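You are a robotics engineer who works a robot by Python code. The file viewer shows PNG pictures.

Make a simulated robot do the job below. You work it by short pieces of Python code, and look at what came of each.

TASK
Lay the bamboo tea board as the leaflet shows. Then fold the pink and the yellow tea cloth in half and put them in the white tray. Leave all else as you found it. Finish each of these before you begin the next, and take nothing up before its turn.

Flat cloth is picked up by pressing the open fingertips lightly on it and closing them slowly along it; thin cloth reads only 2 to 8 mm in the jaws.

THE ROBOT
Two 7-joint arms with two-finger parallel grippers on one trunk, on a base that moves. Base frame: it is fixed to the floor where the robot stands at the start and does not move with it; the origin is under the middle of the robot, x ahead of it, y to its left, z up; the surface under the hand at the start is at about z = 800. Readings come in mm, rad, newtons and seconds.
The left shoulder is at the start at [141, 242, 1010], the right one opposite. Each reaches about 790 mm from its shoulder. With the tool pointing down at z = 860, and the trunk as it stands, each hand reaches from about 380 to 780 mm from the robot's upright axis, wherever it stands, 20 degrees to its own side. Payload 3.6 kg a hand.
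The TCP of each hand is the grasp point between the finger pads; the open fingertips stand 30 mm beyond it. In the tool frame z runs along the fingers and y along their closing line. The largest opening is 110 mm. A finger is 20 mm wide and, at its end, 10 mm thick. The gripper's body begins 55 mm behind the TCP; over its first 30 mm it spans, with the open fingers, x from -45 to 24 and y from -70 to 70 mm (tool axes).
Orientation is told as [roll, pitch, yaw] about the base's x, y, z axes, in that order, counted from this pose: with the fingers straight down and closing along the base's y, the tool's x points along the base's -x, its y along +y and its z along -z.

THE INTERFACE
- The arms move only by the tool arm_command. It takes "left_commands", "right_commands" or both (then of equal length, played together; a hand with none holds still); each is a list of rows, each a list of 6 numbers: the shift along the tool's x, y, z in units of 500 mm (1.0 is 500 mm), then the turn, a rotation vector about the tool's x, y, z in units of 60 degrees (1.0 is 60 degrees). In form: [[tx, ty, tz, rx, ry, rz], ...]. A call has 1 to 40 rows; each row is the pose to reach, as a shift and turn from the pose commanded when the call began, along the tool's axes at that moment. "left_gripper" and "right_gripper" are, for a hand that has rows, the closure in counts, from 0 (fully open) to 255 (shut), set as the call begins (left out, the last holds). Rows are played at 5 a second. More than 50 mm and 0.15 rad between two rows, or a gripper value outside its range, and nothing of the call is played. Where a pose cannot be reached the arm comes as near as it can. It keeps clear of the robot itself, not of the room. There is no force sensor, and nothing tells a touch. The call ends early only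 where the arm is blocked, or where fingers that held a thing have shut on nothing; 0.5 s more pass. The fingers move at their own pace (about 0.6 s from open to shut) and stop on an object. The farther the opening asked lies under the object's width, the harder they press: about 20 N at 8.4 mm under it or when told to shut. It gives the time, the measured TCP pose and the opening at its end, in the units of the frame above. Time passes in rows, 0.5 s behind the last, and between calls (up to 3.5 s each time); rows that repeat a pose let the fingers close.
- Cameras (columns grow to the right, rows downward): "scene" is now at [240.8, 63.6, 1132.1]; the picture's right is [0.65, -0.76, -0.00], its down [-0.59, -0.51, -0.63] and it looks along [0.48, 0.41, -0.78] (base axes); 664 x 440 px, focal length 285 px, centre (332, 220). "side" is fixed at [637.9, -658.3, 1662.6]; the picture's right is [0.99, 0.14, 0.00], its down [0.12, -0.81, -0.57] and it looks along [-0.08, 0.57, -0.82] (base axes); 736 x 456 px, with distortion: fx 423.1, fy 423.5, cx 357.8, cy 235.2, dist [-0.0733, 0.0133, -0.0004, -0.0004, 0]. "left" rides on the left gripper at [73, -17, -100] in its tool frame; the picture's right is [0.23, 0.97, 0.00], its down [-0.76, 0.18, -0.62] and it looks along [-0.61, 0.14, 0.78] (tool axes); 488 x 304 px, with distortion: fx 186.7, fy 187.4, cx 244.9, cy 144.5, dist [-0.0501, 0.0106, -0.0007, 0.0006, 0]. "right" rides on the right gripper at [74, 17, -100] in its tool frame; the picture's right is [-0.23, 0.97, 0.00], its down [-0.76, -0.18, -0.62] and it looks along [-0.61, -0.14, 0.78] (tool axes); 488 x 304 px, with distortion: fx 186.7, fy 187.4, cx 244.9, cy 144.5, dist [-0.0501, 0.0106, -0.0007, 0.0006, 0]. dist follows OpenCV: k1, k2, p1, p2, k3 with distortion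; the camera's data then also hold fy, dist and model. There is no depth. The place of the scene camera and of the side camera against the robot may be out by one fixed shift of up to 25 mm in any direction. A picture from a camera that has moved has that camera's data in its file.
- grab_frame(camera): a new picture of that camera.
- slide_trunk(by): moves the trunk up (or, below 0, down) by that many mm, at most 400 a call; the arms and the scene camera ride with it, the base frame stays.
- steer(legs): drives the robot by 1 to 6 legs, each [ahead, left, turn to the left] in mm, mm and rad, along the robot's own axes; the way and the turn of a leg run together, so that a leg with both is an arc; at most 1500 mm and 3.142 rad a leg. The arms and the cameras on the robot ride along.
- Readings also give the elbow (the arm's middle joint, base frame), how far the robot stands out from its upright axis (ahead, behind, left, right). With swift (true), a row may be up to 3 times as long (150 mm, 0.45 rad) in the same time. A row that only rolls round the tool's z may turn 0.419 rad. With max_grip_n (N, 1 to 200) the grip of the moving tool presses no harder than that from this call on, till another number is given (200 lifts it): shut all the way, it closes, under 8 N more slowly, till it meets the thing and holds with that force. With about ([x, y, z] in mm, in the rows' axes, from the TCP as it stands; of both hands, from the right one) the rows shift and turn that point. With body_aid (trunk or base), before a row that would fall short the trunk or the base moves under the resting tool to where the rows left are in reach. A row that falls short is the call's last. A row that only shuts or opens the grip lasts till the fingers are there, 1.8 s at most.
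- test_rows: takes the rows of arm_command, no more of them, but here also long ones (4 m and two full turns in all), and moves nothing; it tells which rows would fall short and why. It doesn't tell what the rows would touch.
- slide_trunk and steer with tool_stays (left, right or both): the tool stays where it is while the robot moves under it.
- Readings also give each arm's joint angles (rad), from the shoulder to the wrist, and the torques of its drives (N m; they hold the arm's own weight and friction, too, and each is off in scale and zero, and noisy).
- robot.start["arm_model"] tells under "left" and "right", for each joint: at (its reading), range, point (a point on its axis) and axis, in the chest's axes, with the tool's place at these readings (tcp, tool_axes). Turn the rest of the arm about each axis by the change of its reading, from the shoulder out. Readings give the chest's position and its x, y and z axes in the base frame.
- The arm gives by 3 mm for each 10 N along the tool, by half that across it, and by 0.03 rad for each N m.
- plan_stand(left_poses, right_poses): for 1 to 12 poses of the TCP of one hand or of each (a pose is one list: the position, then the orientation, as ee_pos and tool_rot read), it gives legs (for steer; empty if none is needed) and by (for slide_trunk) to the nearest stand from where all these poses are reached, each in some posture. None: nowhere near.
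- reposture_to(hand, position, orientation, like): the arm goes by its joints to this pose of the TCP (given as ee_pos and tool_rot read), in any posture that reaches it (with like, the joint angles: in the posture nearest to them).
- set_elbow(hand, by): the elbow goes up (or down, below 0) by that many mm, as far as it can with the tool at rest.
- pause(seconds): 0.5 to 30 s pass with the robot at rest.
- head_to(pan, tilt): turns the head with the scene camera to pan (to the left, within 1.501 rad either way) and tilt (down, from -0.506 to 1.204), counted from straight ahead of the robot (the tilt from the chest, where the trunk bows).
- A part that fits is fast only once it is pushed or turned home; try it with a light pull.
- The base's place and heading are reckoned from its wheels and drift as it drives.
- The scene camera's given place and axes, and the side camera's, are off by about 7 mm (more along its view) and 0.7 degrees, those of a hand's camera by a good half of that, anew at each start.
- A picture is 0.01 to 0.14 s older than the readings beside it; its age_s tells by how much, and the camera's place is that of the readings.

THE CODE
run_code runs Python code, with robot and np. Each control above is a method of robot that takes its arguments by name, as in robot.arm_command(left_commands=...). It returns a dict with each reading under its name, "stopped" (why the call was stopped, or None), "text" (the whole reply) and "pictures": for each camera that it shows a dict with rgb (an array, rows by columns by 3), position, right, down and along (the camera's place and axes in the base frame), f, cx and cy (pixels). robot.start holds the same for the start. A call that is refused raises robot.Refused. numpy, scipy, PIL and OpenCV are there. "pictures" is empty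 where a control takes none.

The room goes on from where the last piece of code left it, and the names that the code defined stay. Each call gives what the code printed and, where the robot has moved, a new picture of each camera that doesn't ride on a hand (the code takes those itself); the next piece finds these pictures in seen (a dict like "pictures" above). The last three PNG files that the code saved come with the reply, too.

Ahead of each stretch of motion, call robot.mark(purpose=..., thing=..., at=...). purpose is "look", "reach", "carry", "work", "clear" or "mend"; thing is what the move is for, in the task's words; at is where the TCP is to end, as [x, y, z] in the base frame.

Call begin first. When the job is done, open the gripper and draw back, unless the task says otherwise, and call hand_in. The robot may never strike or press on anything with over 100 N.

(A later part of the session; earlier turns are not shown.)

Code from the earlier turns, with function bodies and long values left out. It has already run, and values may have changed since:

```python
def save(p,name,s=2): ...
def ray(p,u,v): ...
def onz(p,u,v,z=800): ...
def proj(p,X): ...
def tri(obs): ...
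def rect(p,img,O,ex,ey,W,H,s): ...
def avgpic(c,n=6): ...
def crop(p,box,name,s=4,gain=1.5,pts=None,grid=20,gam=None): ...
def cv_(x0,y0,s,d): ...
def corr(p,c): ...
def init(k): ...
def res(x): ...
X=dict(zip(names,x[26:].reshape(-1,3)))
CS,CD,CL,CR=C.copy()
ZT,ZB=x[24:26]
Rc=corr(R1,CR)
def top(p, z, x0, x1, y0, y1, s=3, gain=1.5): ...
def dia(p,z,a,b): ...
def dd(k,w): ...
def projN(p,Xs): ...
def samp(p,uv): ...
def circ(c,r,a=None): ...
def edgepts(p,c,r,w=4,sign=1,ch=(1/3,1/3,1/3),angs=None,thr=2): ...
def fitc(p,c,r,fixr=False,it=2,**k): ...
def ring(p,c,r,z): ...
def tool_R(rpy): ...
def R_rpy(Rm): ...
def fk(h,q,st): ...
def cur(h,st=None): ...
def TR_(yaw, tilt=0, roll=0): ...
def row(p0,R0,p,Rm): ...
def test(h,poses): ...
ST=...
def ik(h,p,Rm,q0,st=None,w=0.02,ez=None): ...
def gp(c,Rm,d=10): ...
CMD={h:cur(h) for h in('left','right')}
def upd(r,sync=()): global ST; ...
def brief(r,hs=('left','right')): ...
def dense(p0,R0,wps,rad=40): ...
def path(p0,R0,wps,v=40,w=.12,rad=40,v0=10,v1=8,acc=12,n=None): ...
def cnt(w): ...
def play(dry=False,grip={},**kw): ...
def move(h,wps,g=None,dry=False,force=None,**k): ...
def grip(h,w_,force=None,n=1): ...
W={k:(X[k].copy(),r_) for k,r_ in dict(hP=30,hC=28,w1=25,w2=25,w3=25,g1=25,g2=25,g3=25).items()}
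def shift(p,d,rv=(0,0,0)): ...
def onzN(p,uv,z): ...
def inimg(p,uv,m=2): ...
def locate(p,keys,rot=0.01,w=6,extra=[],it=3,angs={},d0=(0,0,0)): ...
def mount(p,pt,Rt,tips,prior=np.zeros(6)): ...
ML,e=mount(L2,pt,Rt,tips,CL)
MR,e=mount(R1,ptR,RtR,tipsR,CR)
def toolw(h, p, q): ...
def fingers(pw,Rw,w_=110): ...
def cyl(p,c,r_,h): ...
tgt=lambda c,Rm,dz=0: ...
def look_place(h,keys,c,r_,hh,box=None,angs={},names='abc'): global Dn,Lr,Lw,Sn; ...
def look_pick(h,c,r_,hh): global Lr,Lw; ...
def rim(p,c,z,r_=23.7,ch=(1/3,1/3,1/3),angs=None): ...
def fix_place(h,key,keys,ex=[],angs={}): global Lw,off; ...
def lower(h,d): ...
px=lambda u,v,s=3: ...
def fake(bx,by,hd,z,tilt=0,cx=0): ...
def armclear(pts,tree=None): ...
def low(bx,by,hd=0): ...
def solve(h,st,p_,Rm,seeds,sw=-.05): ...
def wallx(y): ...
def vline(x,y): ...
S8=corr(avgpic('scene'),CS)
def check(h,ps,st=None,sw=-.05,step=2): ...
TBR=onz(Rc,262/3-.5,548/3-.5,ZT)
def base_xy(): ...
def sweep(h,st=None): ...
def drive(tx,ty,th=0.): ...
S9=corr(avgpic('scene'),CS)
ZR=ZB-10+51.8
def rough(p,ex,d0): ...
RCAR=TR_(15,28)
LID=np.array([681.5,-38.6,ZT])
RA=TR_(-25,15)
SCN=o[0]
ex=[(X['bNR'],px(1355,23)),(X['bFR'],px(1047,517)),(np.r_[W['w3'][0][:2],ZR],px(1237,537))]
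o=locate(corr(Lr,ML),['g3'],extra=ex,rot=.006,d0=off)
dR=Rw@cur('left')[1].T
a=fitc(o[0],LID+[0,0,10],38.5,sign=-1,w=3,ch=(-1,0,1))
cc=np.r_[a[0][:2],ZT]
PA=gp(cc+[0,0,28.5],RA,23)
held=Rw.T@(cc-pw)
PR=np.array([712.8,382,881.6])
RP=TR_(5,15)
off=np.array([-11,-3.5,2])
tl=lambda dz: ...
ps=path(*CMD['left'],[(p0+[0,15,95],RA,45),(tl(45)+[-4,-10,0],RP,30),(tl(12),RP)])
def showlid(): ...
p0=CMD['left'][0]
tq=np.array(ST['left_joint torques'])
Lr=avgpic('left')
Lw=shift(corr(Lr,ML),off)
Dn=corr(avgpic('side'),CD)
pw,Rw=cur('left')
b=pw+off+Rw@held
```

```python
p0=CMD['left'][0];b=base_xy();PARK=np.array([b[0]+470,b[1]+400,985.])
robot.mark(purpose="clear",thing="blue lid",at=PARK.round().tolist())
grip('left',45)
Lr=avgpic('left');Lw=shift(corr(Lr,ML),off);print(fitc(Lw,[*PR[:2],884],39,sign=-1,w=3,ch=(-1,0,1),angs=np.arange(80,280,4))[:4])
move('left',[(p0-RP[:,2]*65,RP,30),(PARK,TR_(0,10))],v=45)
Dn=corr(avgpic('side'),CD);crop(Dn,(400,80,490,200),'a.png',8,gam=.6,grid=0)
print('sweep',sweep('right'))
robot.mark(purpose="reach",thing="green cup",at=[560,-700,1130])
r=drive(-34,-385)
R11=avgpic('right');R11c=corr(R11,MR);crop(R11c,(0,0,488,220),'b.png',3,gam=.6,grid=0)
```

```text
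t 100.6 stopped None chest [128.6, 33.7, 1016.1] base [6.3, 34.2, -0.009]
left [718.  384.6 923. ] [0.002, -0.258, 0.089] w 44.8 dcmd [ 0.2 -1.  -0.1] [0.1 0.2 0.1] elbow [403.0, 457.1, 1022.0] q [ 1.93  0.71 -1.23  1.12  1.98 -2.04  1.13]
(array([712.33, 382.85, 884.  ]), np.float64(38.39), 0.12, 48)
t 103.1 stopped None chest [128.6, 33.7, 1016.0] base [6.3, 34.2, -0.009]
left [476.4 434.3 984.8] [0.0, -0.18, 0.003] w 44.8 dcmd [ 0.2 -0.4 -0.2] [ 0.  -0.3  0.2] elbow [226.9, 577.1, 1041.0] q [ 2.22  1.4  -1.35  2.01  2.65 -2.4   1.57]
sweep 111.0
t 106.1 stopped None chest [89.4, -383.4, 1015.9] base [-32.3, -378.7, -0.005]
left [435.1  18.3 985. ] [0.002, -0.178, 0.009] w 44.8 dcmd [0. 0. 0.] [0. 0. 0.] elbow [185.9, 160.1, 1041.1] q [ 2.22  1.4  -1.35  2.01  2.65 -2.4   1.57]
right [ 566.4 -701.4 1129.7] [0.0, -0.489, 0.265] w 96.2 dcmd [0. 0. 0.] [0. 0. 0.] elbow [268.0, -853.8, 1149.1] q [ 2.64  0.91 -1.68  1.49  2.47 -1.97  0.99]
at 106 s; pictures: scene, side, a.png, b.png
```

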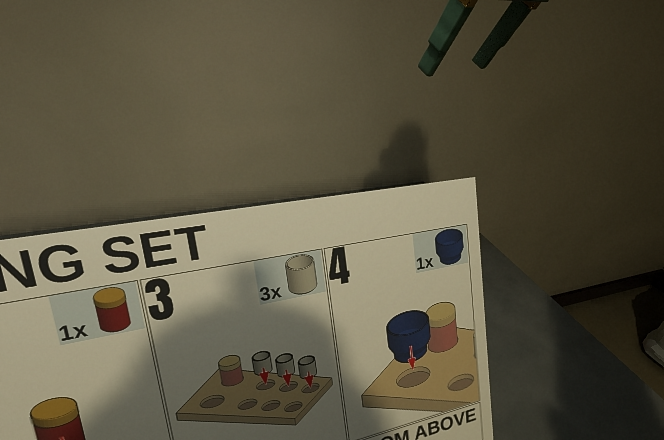

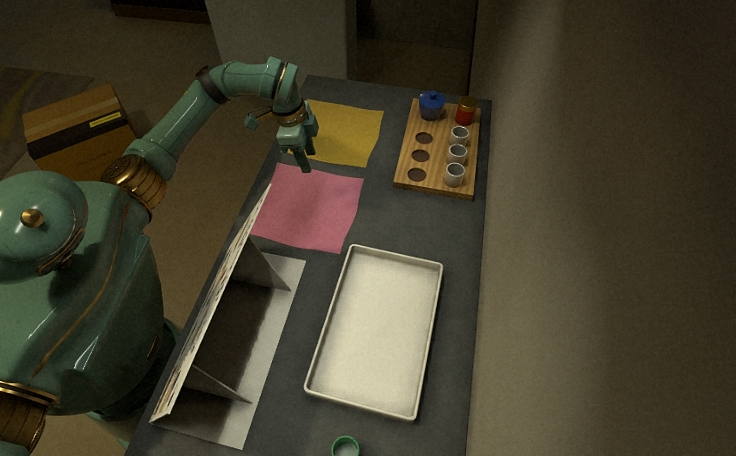

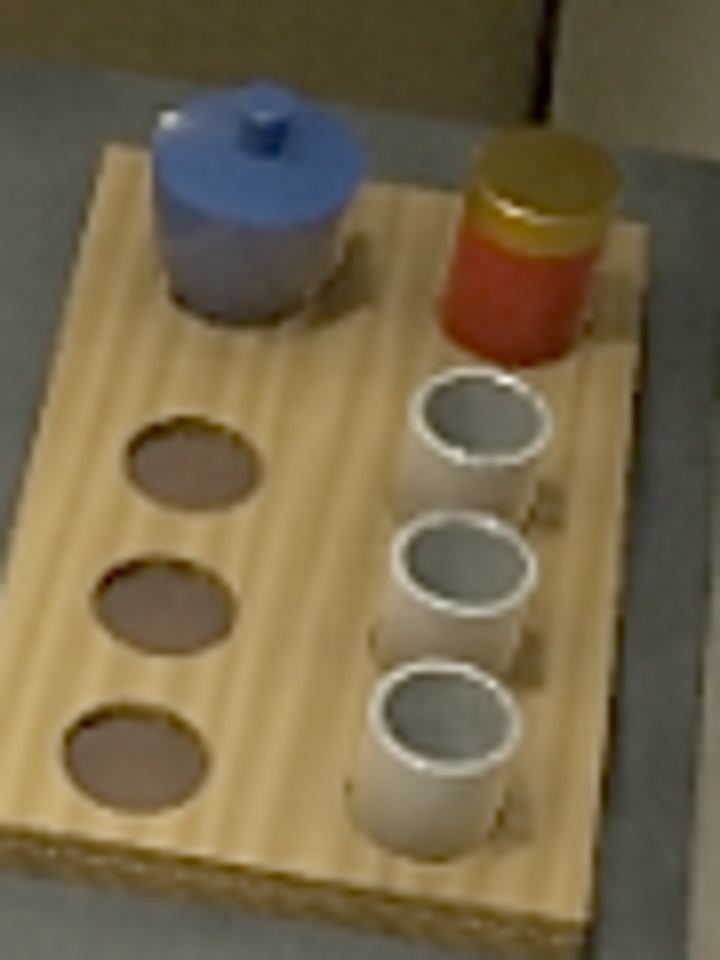

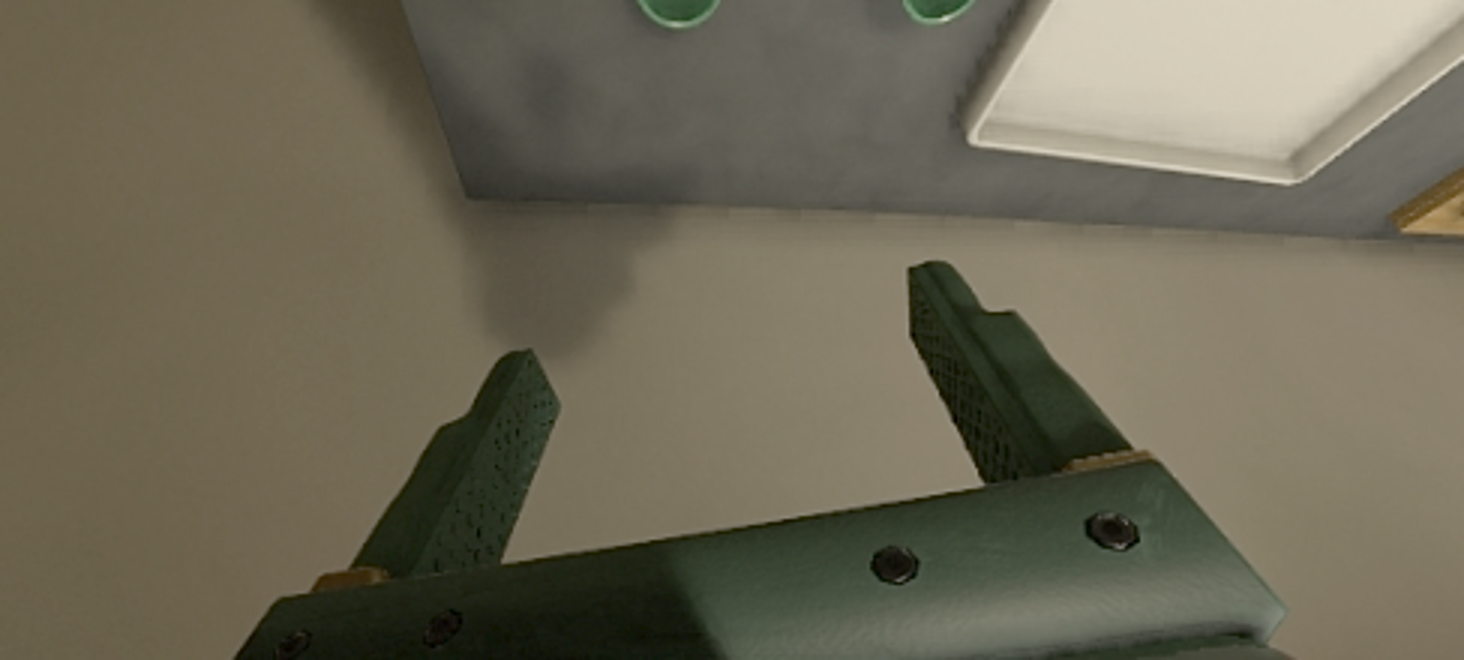

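```python
GC={}
for k,uv in dict(G1=(425,321),G2=(148,201),G3=(218,376)).items():
    a=fitc(Rc,onz(Rc,*px(*uv),857.4),24,sign=-1,w=3,ch=(0,1,0));GC[k]=np.r_[a[0][:2],ZT];print(k,a[:4])
ex=[(TBR,px(469,198)),(X['trFR'],px(975,141)),(X['trFL'],px(1298,180)),(X['bFR'],px(1401,233))]
off=rough(R11c,ex,np.zeros(3));print(off)
off=np.array([-7,-7,3.])
RA=TR_(25,20);PA=gp(GC['G2']+[0,0,41],RA)
ps=path(*CMD['right'],[(PA-off-RA[:,2]*130+[20,0,0],RA,50),(PA-off-RA[:,2]*55,RA)]);check('right',ps);play(right=ps,dry=True)
```

```text
G1 (array([ 606.5 , -556.82,  857.4 ]), np.float64(23.87), 0.11, 72)
G2 (array([ 516.84, -654.27,  857.4 ]), np.float64(23.79), 0.11, 72)
G3 (array([ 610.64, -701.42,  857.4 ]), np.float64(24.04), 0.15, 72)
[-10.17  -8.32  -2.25]
arm,cam,err [(209, 189, 0), (195, 157, 0), (156, 129, 0), (135, 127, 0), (129, 130, 0), (129, 130, 0)] [ 2.06  1.15 -1.49  2.1   2.08 -1.71  1.04]
9 rows: every row is in reach
at 106 s; pictures: scene, side
```

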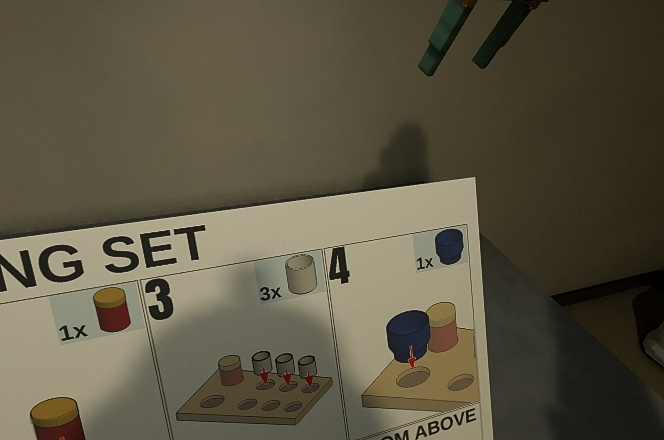

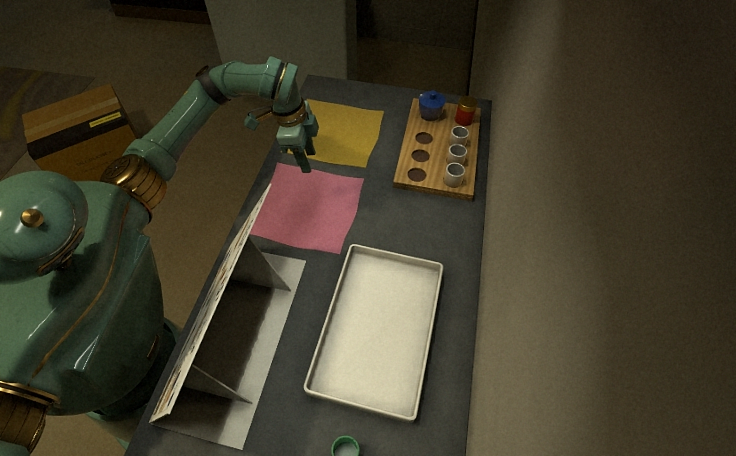

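```python
robot.mark(purpose="reach",thing="green cup",at=(PA-off).round().tolist())
play(right=ps,grip={'right':74})
def rim3(p,c,ch=(0,1,0),R=23.9):
    # rim centre in 3D from its known radius
    c=np.array(c,float)
    for i in range(3):
        a=fitc(p,c,R,sign=-1,w=6 if i==0 else 3,ch=ch);b=fitc(p,a[0],R-3.2,sign=1,w=2,ch=ch)
        rm=(a[1]+b[1])/2;cm=(a[0]+b[0])/2;c=p['position']+(cm-p['position'])*22.35/rm
    print(' rim',c,a[1:4],b[1:4]);return c
look_pick('right',GC['G2'],24,51.8)
c3=rim3(Lw,GC['G2']+[0,0,51.8])
```

```text
t 108.2 stopped None chest [89.4, -383.2, 1016.1] base [-32.3, -378.8, -0.005]
right [ 503.4 -656.1  904.4] [0.0, -0.348, 0.434] w 74.2 dcmd [-0.3  0.6 -0.3] [-0.   0.1 -0.1] elbow [252.1, -897.9, 1061.0] q [ 2.29  1.15 -1.75  2.1   2.08 -1.58  0.99]
 rim [ 518.55 -652.81  856.79] (np.float64(23.79), 0.2, 72) (np.float64(20.9), 0.12, 72)
at 108 s; pictures: scene, side, a.png
```

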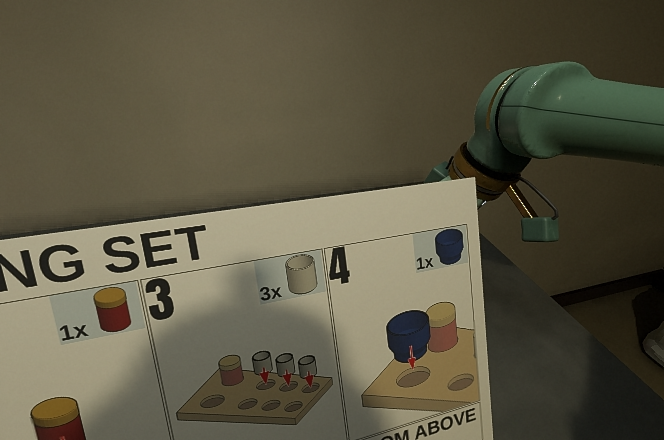

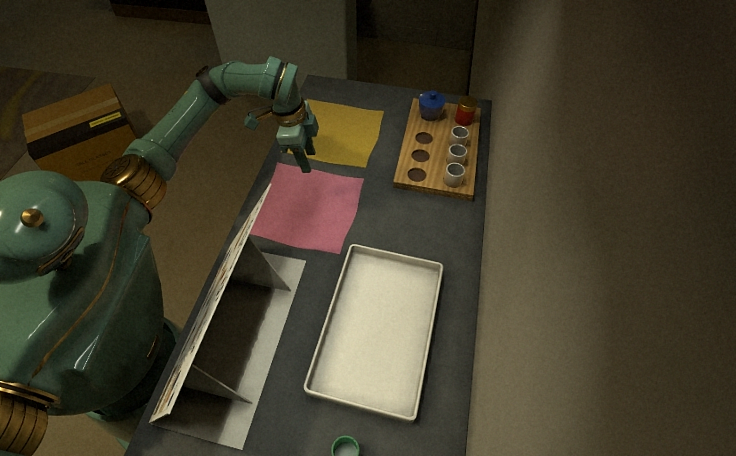

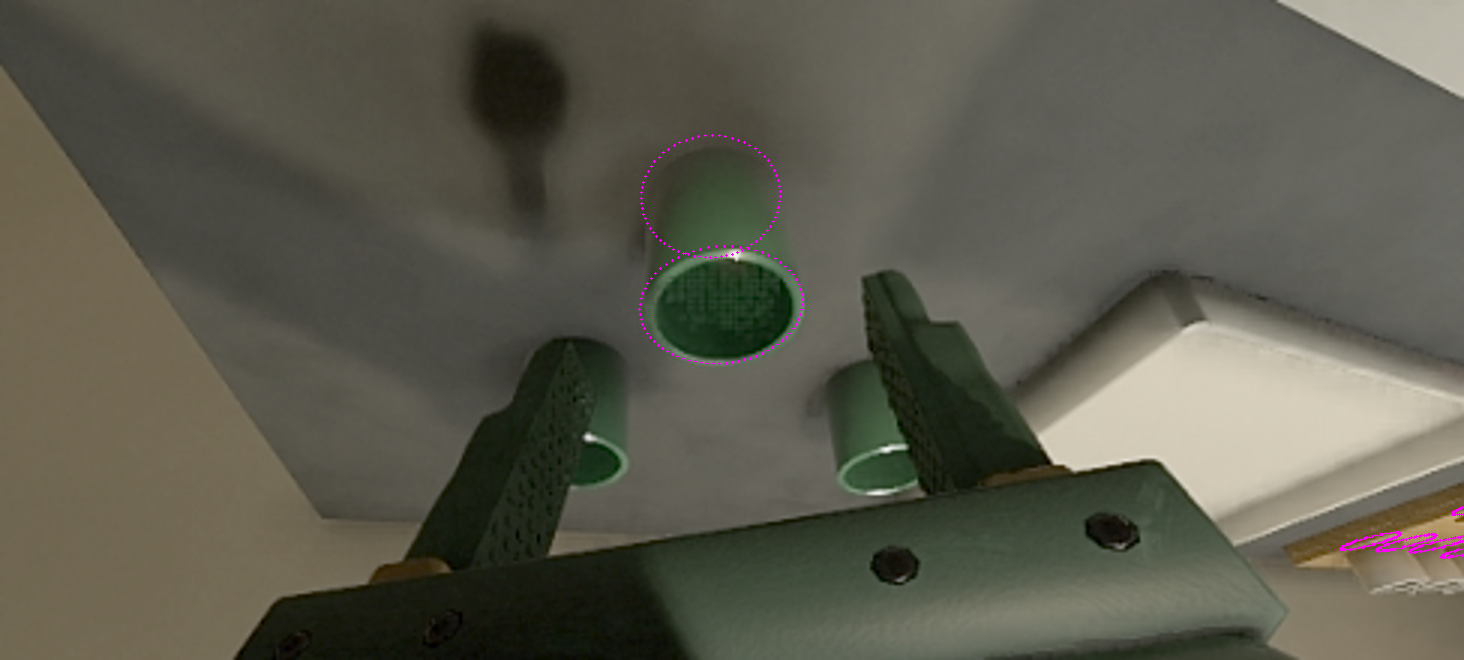

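```python
def take_green(c3):
    global held,RCAR
    cc=c3-[0,0,51.8];PA=gp(cc+[0,0,42],RA)
    move('right',[(PA-off,RA)],v=25)
    r=grip('right',0,force=15)
    assert 45<r['right_gripper_width']<50
    look_pick('right',cc,24,51.8)
    c4=rim3(Lw,c3);cm=(c3+c4)/2-[0,0,51.8]
    pw,Rw=cur('right');held=Rw.T@(cm-pw-off);print('held',held,Rw.T@(c4-[0,0,51.8]-pw-off))
    b=base_xy();CAR=np.array([b[0]+605,b[1]-225,1110]);RCAR=TR_(18,20);p0=CMD['right'][0]
    ps=path(*CMD['right'],[(p0+[5,0,100],RA,50),(CAR,RCAR)],v=45);check('right',ps,sw=.1)
    play(right=ps);s=sweep('right');print('sweep',s);return s
robot.mark(purpose="reach",thing="green cup",at=(gp(c3-[0,0,9.8],RA)-off).round().tolist())
_mv=move
cc=c3-[0,0,51.8];PA=gp(cc+[0,0,42],RA)
def grasp_green(c3):
    global held
    cc=c3-[0,0,51.8];PA=gp(cc+[0,0,42],RA)
    robot.mark(purpose="reach",thing="green cup",at=(PA-off).round().tolist())
    move('right',[(PA-off,RA)],v=25)
    r=grip('right',0,force=15)
    assert 45<r['right_gripper_width']<50
    look_pick('right',cc,24,51.8)
    c4=rim3(Lw,c3)
    if np.linalg.norm(c4-c3)>3: c4=c3
    cm=(c3+c4)/2-[0,0,51.8]
    pw,Rw=cur('right');held=Rw.T@(cm-pw-off);print('held',held,Rw.T@(c4-[0,0,51.8]-pw-off))
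def lift_green(key):
    robot.mark(purpose="carry",thing="green cup",at=[*W[key][0][:2].round().tolist(),870])
    b=base_xy();CAR=np.array([b[0]+605,b[1]-225,1110]);RCAR=TR_(18,20);p0=CMD['right'][0]
    ps=path(*CMD['right'],[(p0+[5,0,100],RA,50),(CAR,RCAR)],v=45);check('right',ps,sw=.1)
    play(right=ps);s=sweep('right');print('sweep',s);return s
grasp_green(c3);s=lift_green('g1')
assert s>90
r=drive(28,320)
def relocate(keys):
    global SCN
    S=corr(avgpic('scene'),CS);o=locate(S,keys,w=12,it=4,rot=.01);print('scene',o[1:]);SCN=o[0]
    crop(o[0],(0,130,500,380),'b.png',3,gam=.6,grid=0,pts=np.vstack([ring(o[0],W[k][0],W[k][1],ZB) for k in W]+[projN(o[0],[X[k] for k in ['bNL','bNR','bFR','bFL','yFL','yFR','pFL','pFR','tBL','trFL']])]))
    c=W['g2'][0];return o[1]+np.cross(np.radians(o[2]),c-S['position'])
print(relocate(['g1','g2','g3']), 'before',np.array([-4.13,5.65,.39])+np.cross(np.radians([.03,.23,.18]),W['g2'][0]-S9['position']))
```

```text
t 109.4 stopped None chest [89.2, -383.1, 1016.1] base [-32.3, -378.8, -0.005]
right [ 522.6 -647.1  853.2] [0.0, -0.348, 0.434] w 74.2 dcmd [ 0.2  0.2 -0.2] [-0.   0.1 -0.1] elbow [271.1, -890.0, 1042.1] q [ 2.15  1.1  -1.77  2.05  1.91 -1.45  0.96]
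t 110.5 stopped None chest [89.3, -383.1, 1016.0] base [-32.3, -378.8, -0.005]
right [ 522.2 -646.2  853.4] [-0.005, -0.351, 0.434] w 47.6 dcmd [-0.2  1.1  0. ] [-0.2 -0.2 -0.2] elbow [271.1, -890.0, 1042.1] q [ 2.15  1.1  -1.77  2.06  1.9  -1.45  0.97]
 rim [ 520.84 -651.68  855.54] (np.float64(23.24), 0.55, 63) (np.float64(21.42), 0.17, 72)
held [13.69 -0.77 50.41] [12.7  -0.73 51.44]
arm,cam,err [(136, 145, 0), (139, 126, 0), (158, 104, 0), (188, 130, 0), (204, 153, 0), (204, 153, 0)] [ 2.58  0.69 -1.66  1.44  2.56 -2.03  1.14]
t 112.7 stopped None chest [88.7, -383.2, 1017.2] base [-32.3, -378.8, -0.005]
right [ 571.8 -607.6 1110.3] [-0.005, -0.347, 0.32] w 47.6 dcmd [-0.   0.1  0.3] [-0.3  0.   0.2] elbow [307.8, -800.0, 1174.9] q [ 2.61  0.68 -1.72  1.44  2.57 -1.98  1.11]
sweep 111.0
t 116.8 stopped None chest [143.6, 305.8, 1017.4] base [23.6, 303.1, -0.005]
left [489.4 708.2 984.9] [0.0, -0.178, 0.01] w 44.8 dcmd [0. 0. 0.] [0. 0. 0.] elbow [239.1, 850.1, 1041.9] q [ 2.22  1.4  -1.35  2.01  2.65 -2.39  1.56]
right [ 627.3   82.4 1110.4] [0.002, -0.35, 0.318] w 47.6 dcmd [0. 0. 0.] [0. 0. 0.] elbow [363.0, -111.1, 1173.8] q [ 2.61  0.69 -1.71  1.44  2.57 -1.98  1.11]
scene (array([ 1.21,  8.11, -0.42]), array([-0.04,  0.18,  0.06]), 0.18)
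[ 0.21  8.31 -1.65] before [-5.38  7.05 -1.18]
at 117 s; pictures: scene, side, a.png, b.png
```

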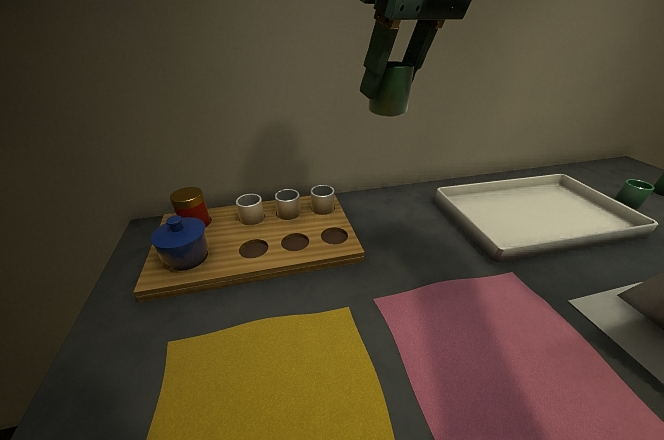

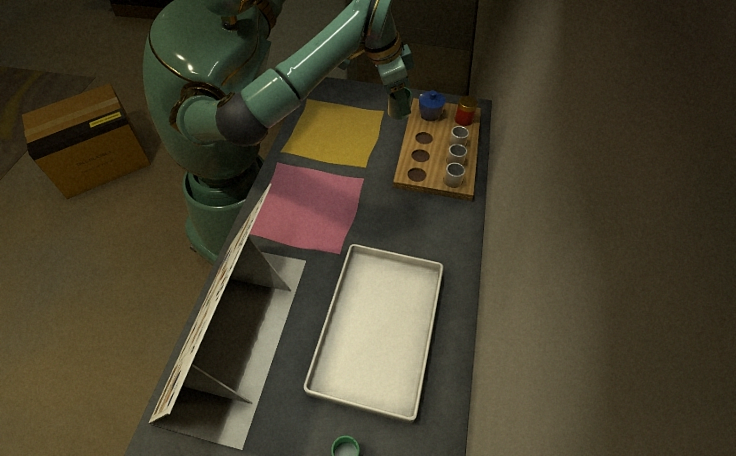

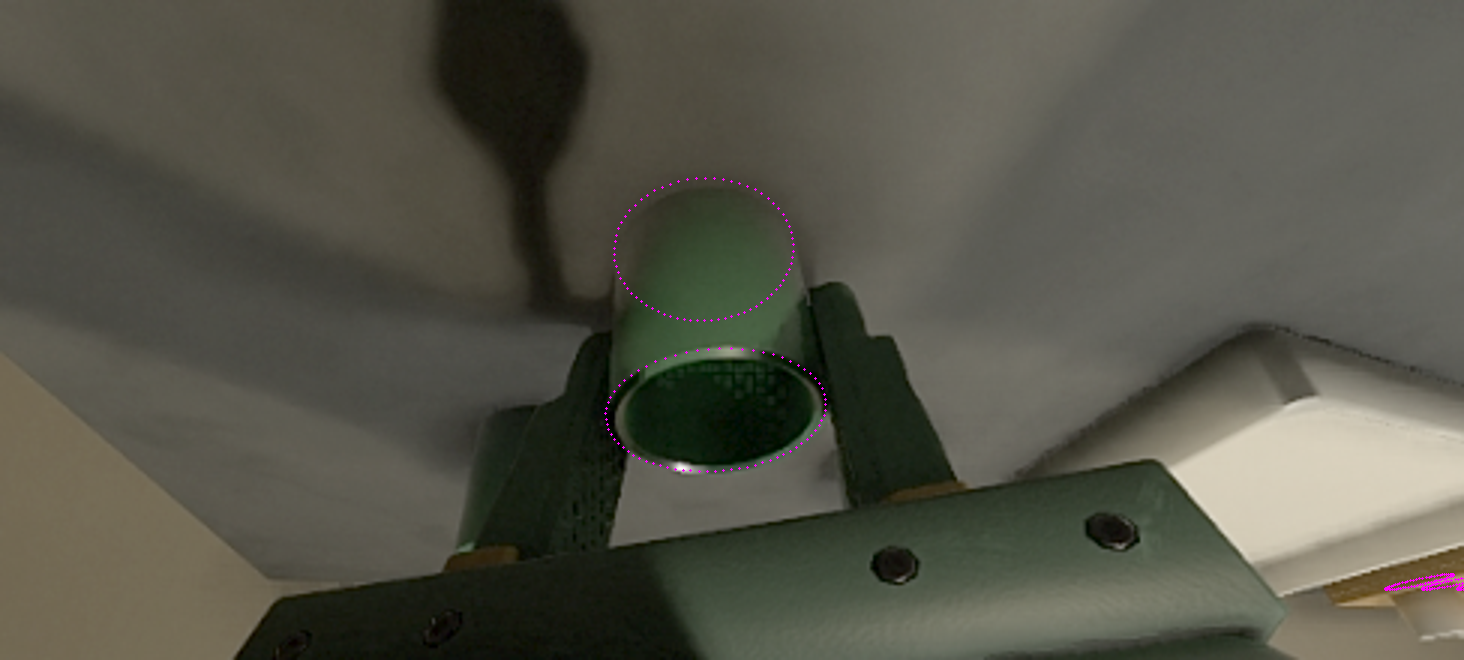

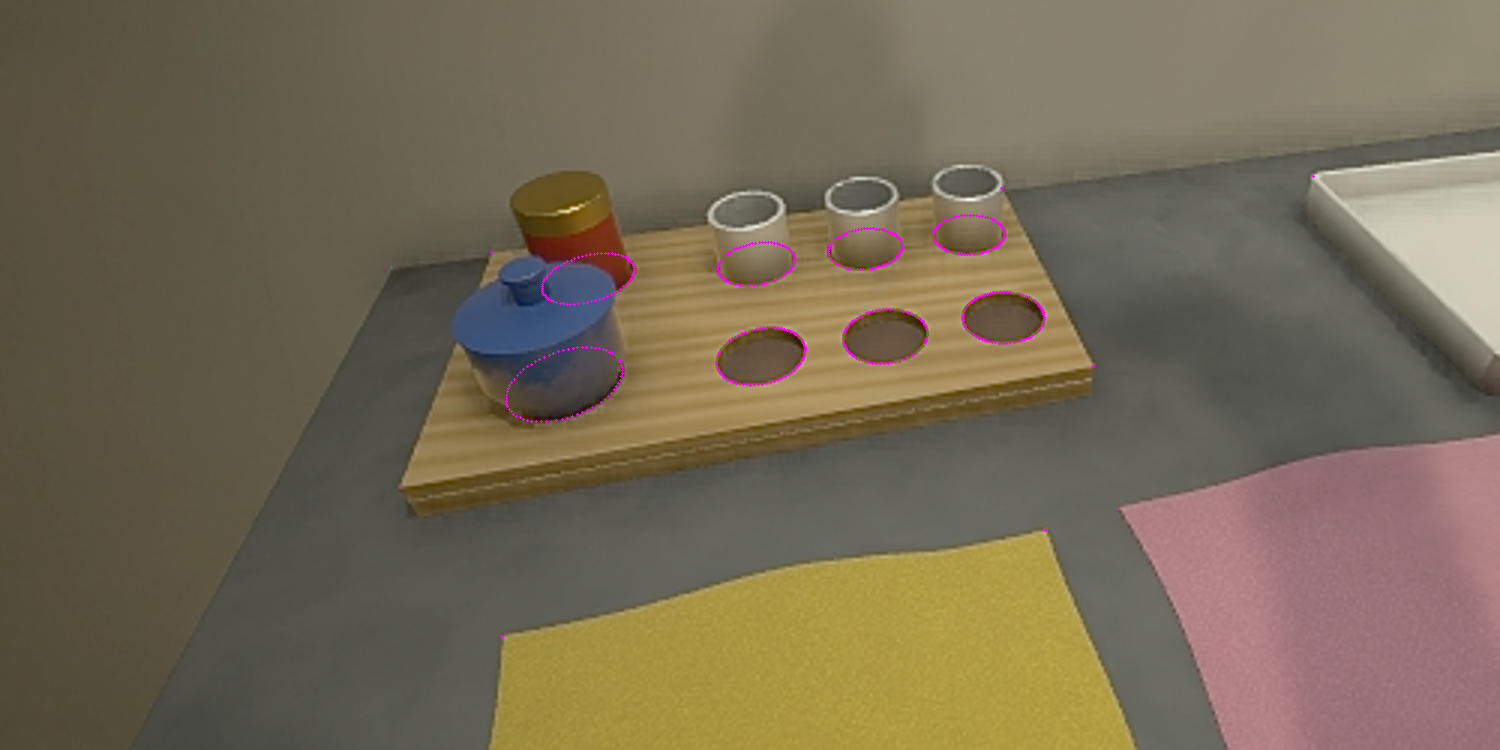

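```python
held=np.array([14.2,-.5,49.9]);off=np.array([-5.2,-1.1,3.4]);RP=TR_(18,20)
def to_hole(key):
    wp=[(tgt(W[key][0],RP,100)+[-8,-8,0],RP,55),(tgt(W[key][0],RP,19),RP)]
    ps=path(*CMD['right'],wp);check('right',ps,sw=0)
    robot.mark(purpose="carry",thing="green cup",at=tgt(W[key][0],RP).round().tolist())
    play(right=ps)
    look_place('right',[],W[key][0],24,51.8)
to_hole('g1')
```

```text
arm,cam,err [(95, 279, 0), (96, 311, 0), (124, 364, 0), (168, 423, 0), (186, 457, 0), (188, 467, 0), (188, 467, 0)] [ 2.    0.22 -1.52  1.26  1.9  -1.68  1.25]
t 119.5 stopped None chest [143.7, 306.2, 1017.4] base [23.6, 303.1, -0.005]
right [703.2 276.6 887.2] [0.003, -0.35, 0.318] w 47.6 dcmd [0.8 0.7 0.5] [ 0.2 -0.   0.3] elbow [465.0, 26.1, 1078.9] q [ 2.15  0.21 -1.77  1.26  2.03 -1.46  1.17]
bottom [701.69 276.35 838.85] hole [700.92 275.51 829.36]
at 119 s; pictures: scene, side, a.png, b.png
```

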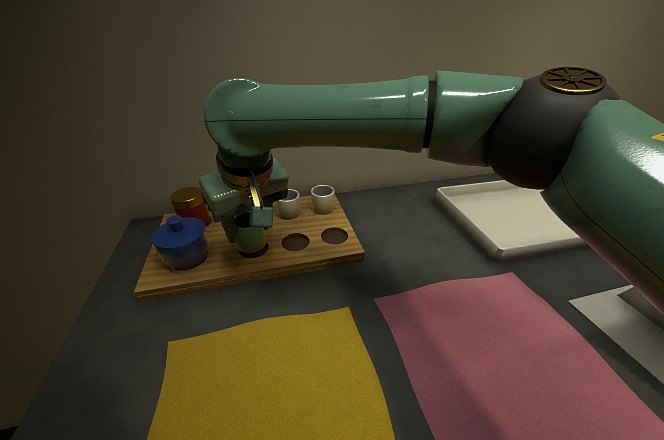

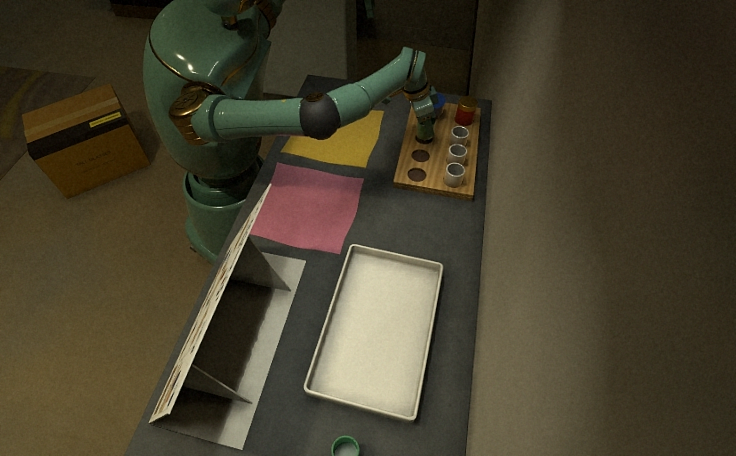

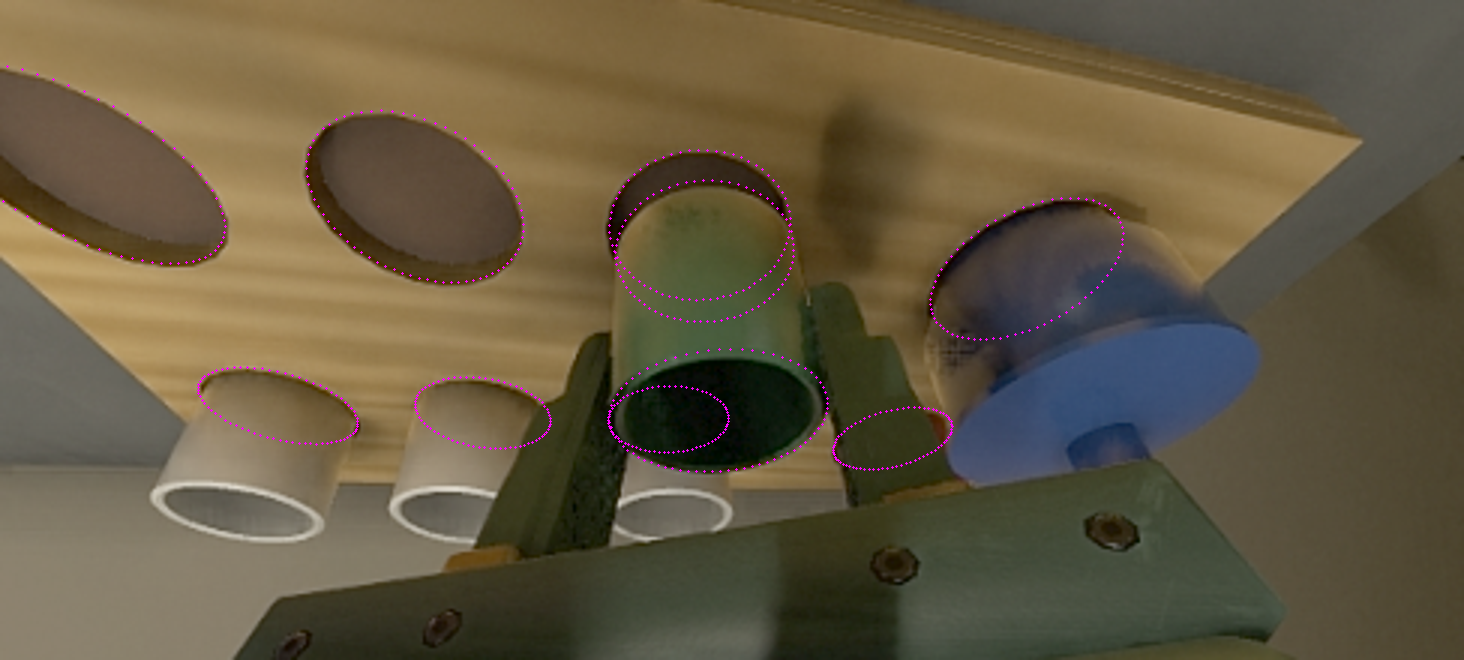

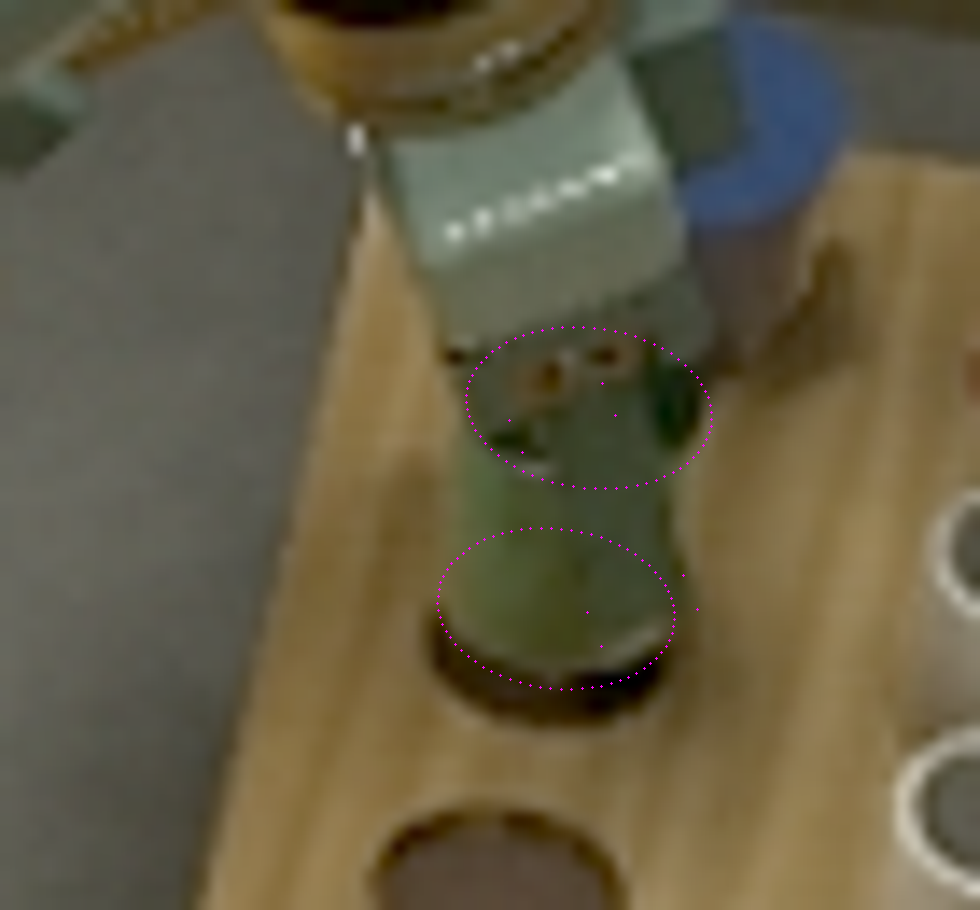

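```python
d=fix_place('right','g1',['g2','g3'],ex=[(X['bNL'],px(1363,141))],angs={'g1':np.arange(120,280,3)})
tq=np.array(ST['right_joint torques'])
lower('right',d+[0,0,-.3]);print(np.array(ST['right_joint torques'])-tq)
look_place('right',[],W['g1'][0],24,51.8)
```

```text
(array([-3.11,  1.47,  4.98]), array([-0.52,  1.2 , -0.42]), 0.11)
off [-4.46  0.12  2.81] bottom [701.36 277.08 838.2 ] to go [ -0.44  -1.56 -18.84]
t 120.4 stopped None chest [143.8, 306.1, 1017.4] base [23.6, 303.1, -0.005]
right [702.8 275.1 867.6] [0.002, -0.351, 0.319] w 47.6 dcmd [0.8 0.7 0. ] [ 0.1 -0.1  0.3] elbow [467.1, 23.1, 1068.0] q [ 2.12  0.22 -1.78  1.28  1.98 -1.43  1.17]
[-0.52  0.25 -0.17  0.25  0.18 -0.1   0.  ]
bottom [702.1  276.04 818.67] hole [700.92 275.51 829.36]
at 120 s; pictures: scene, side, a.png, b.png
```

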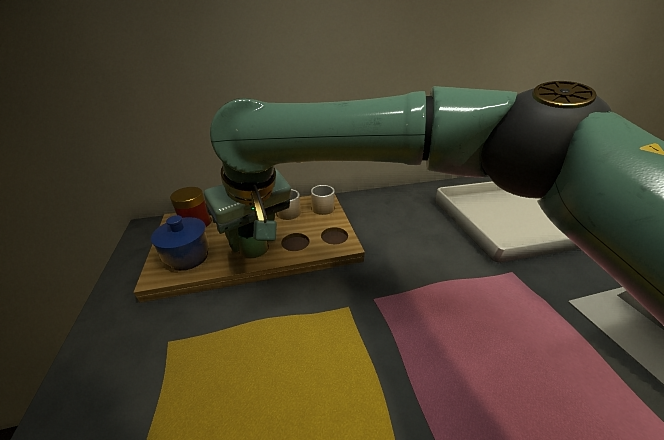

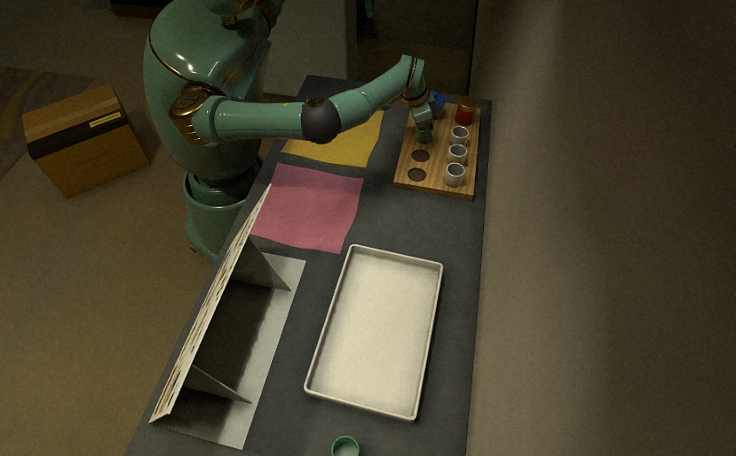

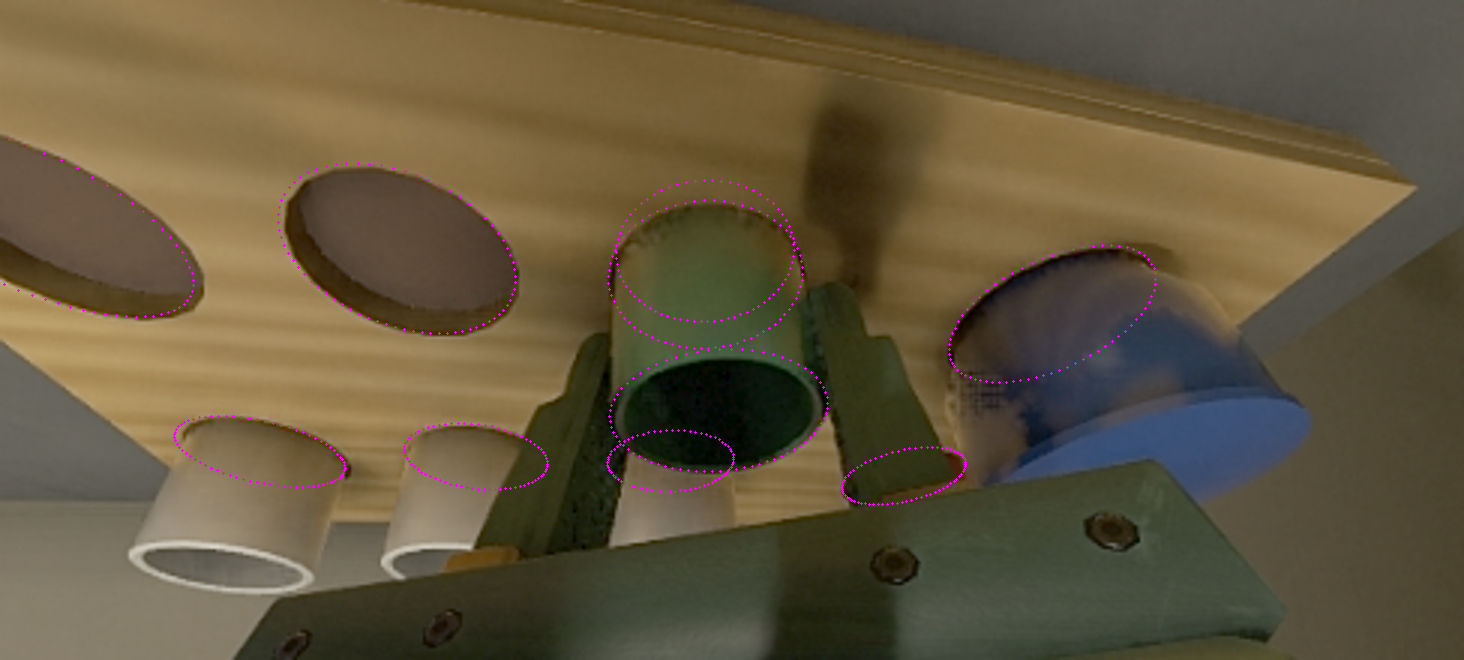

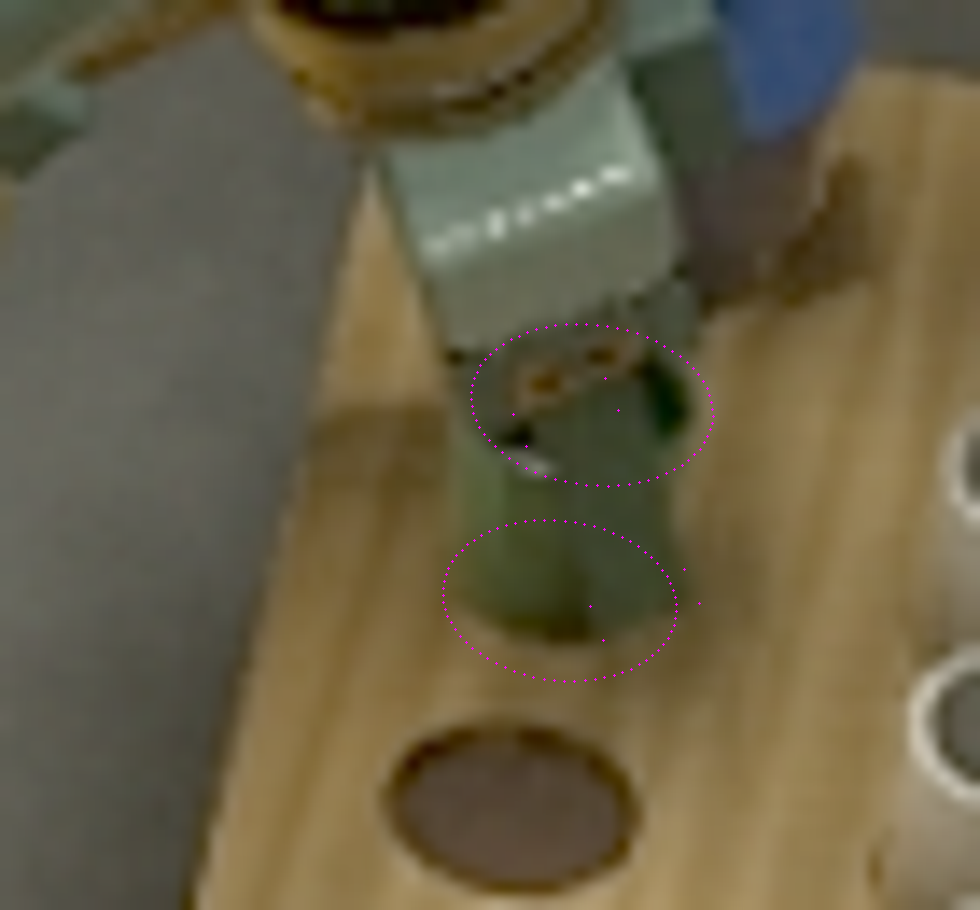

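```python
def leave_green(w_=60,rel=-225):
    p0=CMD['right'][0];b=base_xy();CAR=np.array([b[0]+605,b[1]+rel,1115]);RCAR=TR_(20,20)
    robot.mark(purpose="clear",thing="green cup",at=CAR.round().tolist())
    grip('right',w_)
    ps=path(*CMD['right'],[(p0-RP[:,2]*110,RP,45),(CAR,RCAR)],v=45);check('right',ps,sw=0.15)
    play(right=ps);s=sweep('right');print('sweep',s);assert s>90
def hover_green(k,yaw):
    global RA,c3
    RA=TR_(yaw,20);PA=gp(GC[k]+[0,0,42],RA)
    ps=path(*CMD['right'],[(PA-off-RA[:,2]*130+[10,0,0],RA,50),(PA-off-RA[:,2]*55,RA)]);check('right',ps)
    robot.mark(purpose="reach",thing="green cup",at=(PA-off).round().tolist())
    play(right=ps,grip={'right':74})
    look_pick('right',GC[k],24,51.8);c3=rim3(Lw,GC[k]+[0,0,51.8])
leave_green(64)
robot.mark(purpose="reach",thing="green cup",at=[570,-610,1115])
r=drive(-36,-392)
S12=corr(avgpic('scene'),CS);crop(S12,(440,150,520,220),'b.png',8,gam=.6,grid=10)
print(proj(S12,[372.6,-574.5,1070]),proj(S8,[372.6,-574.5,1070]),'seen then 470.5,179')
```

```text
t 121.0 stopped None chest [143.7, 306.1, 1017.4] base [23.6, 303.1, -0.005]
right [702.9 275.1 867.8] [0.002, -0.351, 0.31] w 63.3 dcmd [0.9 0.7 0.2] [ 0.1 -0.1 -0.2] elbow [466.9, 24.0, 1069.1] q [ 2.12  0.22 -1.78  1.28  1.98 -1.43  1.18]
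arm,cam,err [(183, 464, 0), (172, 443, 0), (143, 392, 0), (115, 330, 0), (119, 286, 0), (128, 271, 0), (128, 271, 0)] [ 2.63  0.68 -1.74  1.42  2.59 -1.97  1.05]
t 123.6 stopped None chest [143.1, 305.8, 1018.2] base [23.6, 303.1, -0.005]
right [ 625.7   81.2 1115.2] [0.0, -0.354, 0.347] w 63.3 dcmd [-0.6 -0.   0.2] [ 0.1 -0.3 -0.1] elbow [362.9, -111.9, 1173.9] q [ 2.61  0.69 -1.7   1.43  2.57 -2.    1.08]
sweep 113.0
t 127.5 stopped None chest [86.3, -385.4, 1018.4] base [-35.0, -387.8, 0.0]
left [432.1  17.5 985.5] [0.002, -0.179, 0.012] w 44.8 dcmd [0. 0. 0.] [0. 0. 0.] elbow [182.0, 159.0, 1041.8] q [ 2.21  1.4  -1.35  2.01  2.64 -2.39  1.56]
right [ 569.3 -609.2 1115.1] [0.0, -0.354, 0.347] w 63.3 dcmd [0. 0. 0.] [0. 0. 0.] elbow [307.0, -803.0, 1173.9] q [ 2.61  0.69 -1.7   1.43  2.57 -2.    1.08]
[473.66 182.55] [466.75 178.99] seen then 470.5,179
at 128 s; pictures: scene, side, b.png
```

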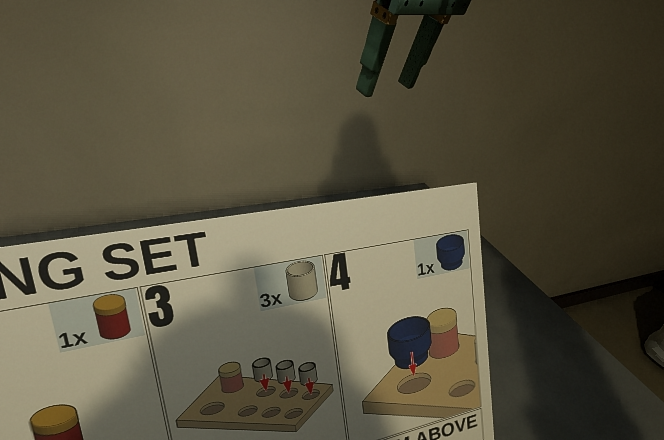

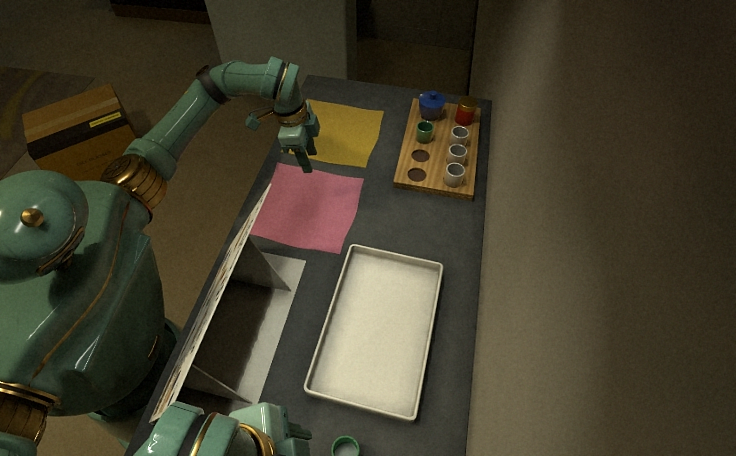

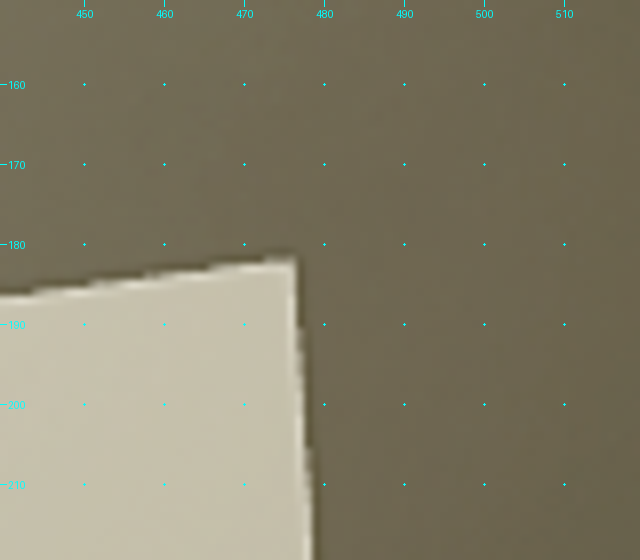

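```python
off=np.array([-7,-8,3.5]);hover_green('G1',12)
```

```text
arm,cam,err [(200, 146, 0), (178, 104, 0), (137, 94, 0), (130, 126, 0), (131, 134, 0)] [ 2.    0.68 -1.46  1.73  1.96 -1.8   1.4 ]
t 129.5 stopped None chest [86.8, -384.5, 1018.1] base [-35.0, -387.5, 0.0]
right [ 592.3 -552.3  904.7] [0.002, -0.351, 0.209] w 74.5 dcmd [ 0.5  1.1 -0.5] [ 0.1 -0.1  0. ] elbow [354.9, -799.0, 1089.0] q [ 2.23  0.67 -1.78  1.74  2.   -1.54  1.31]
 rim [ 603.26 -556.84  857.95] (np.float64(23.76), 0.28, 70) (np.float64(20.93), 0.19, 70)
at 130 s; pictures: scene, side, a.png
```

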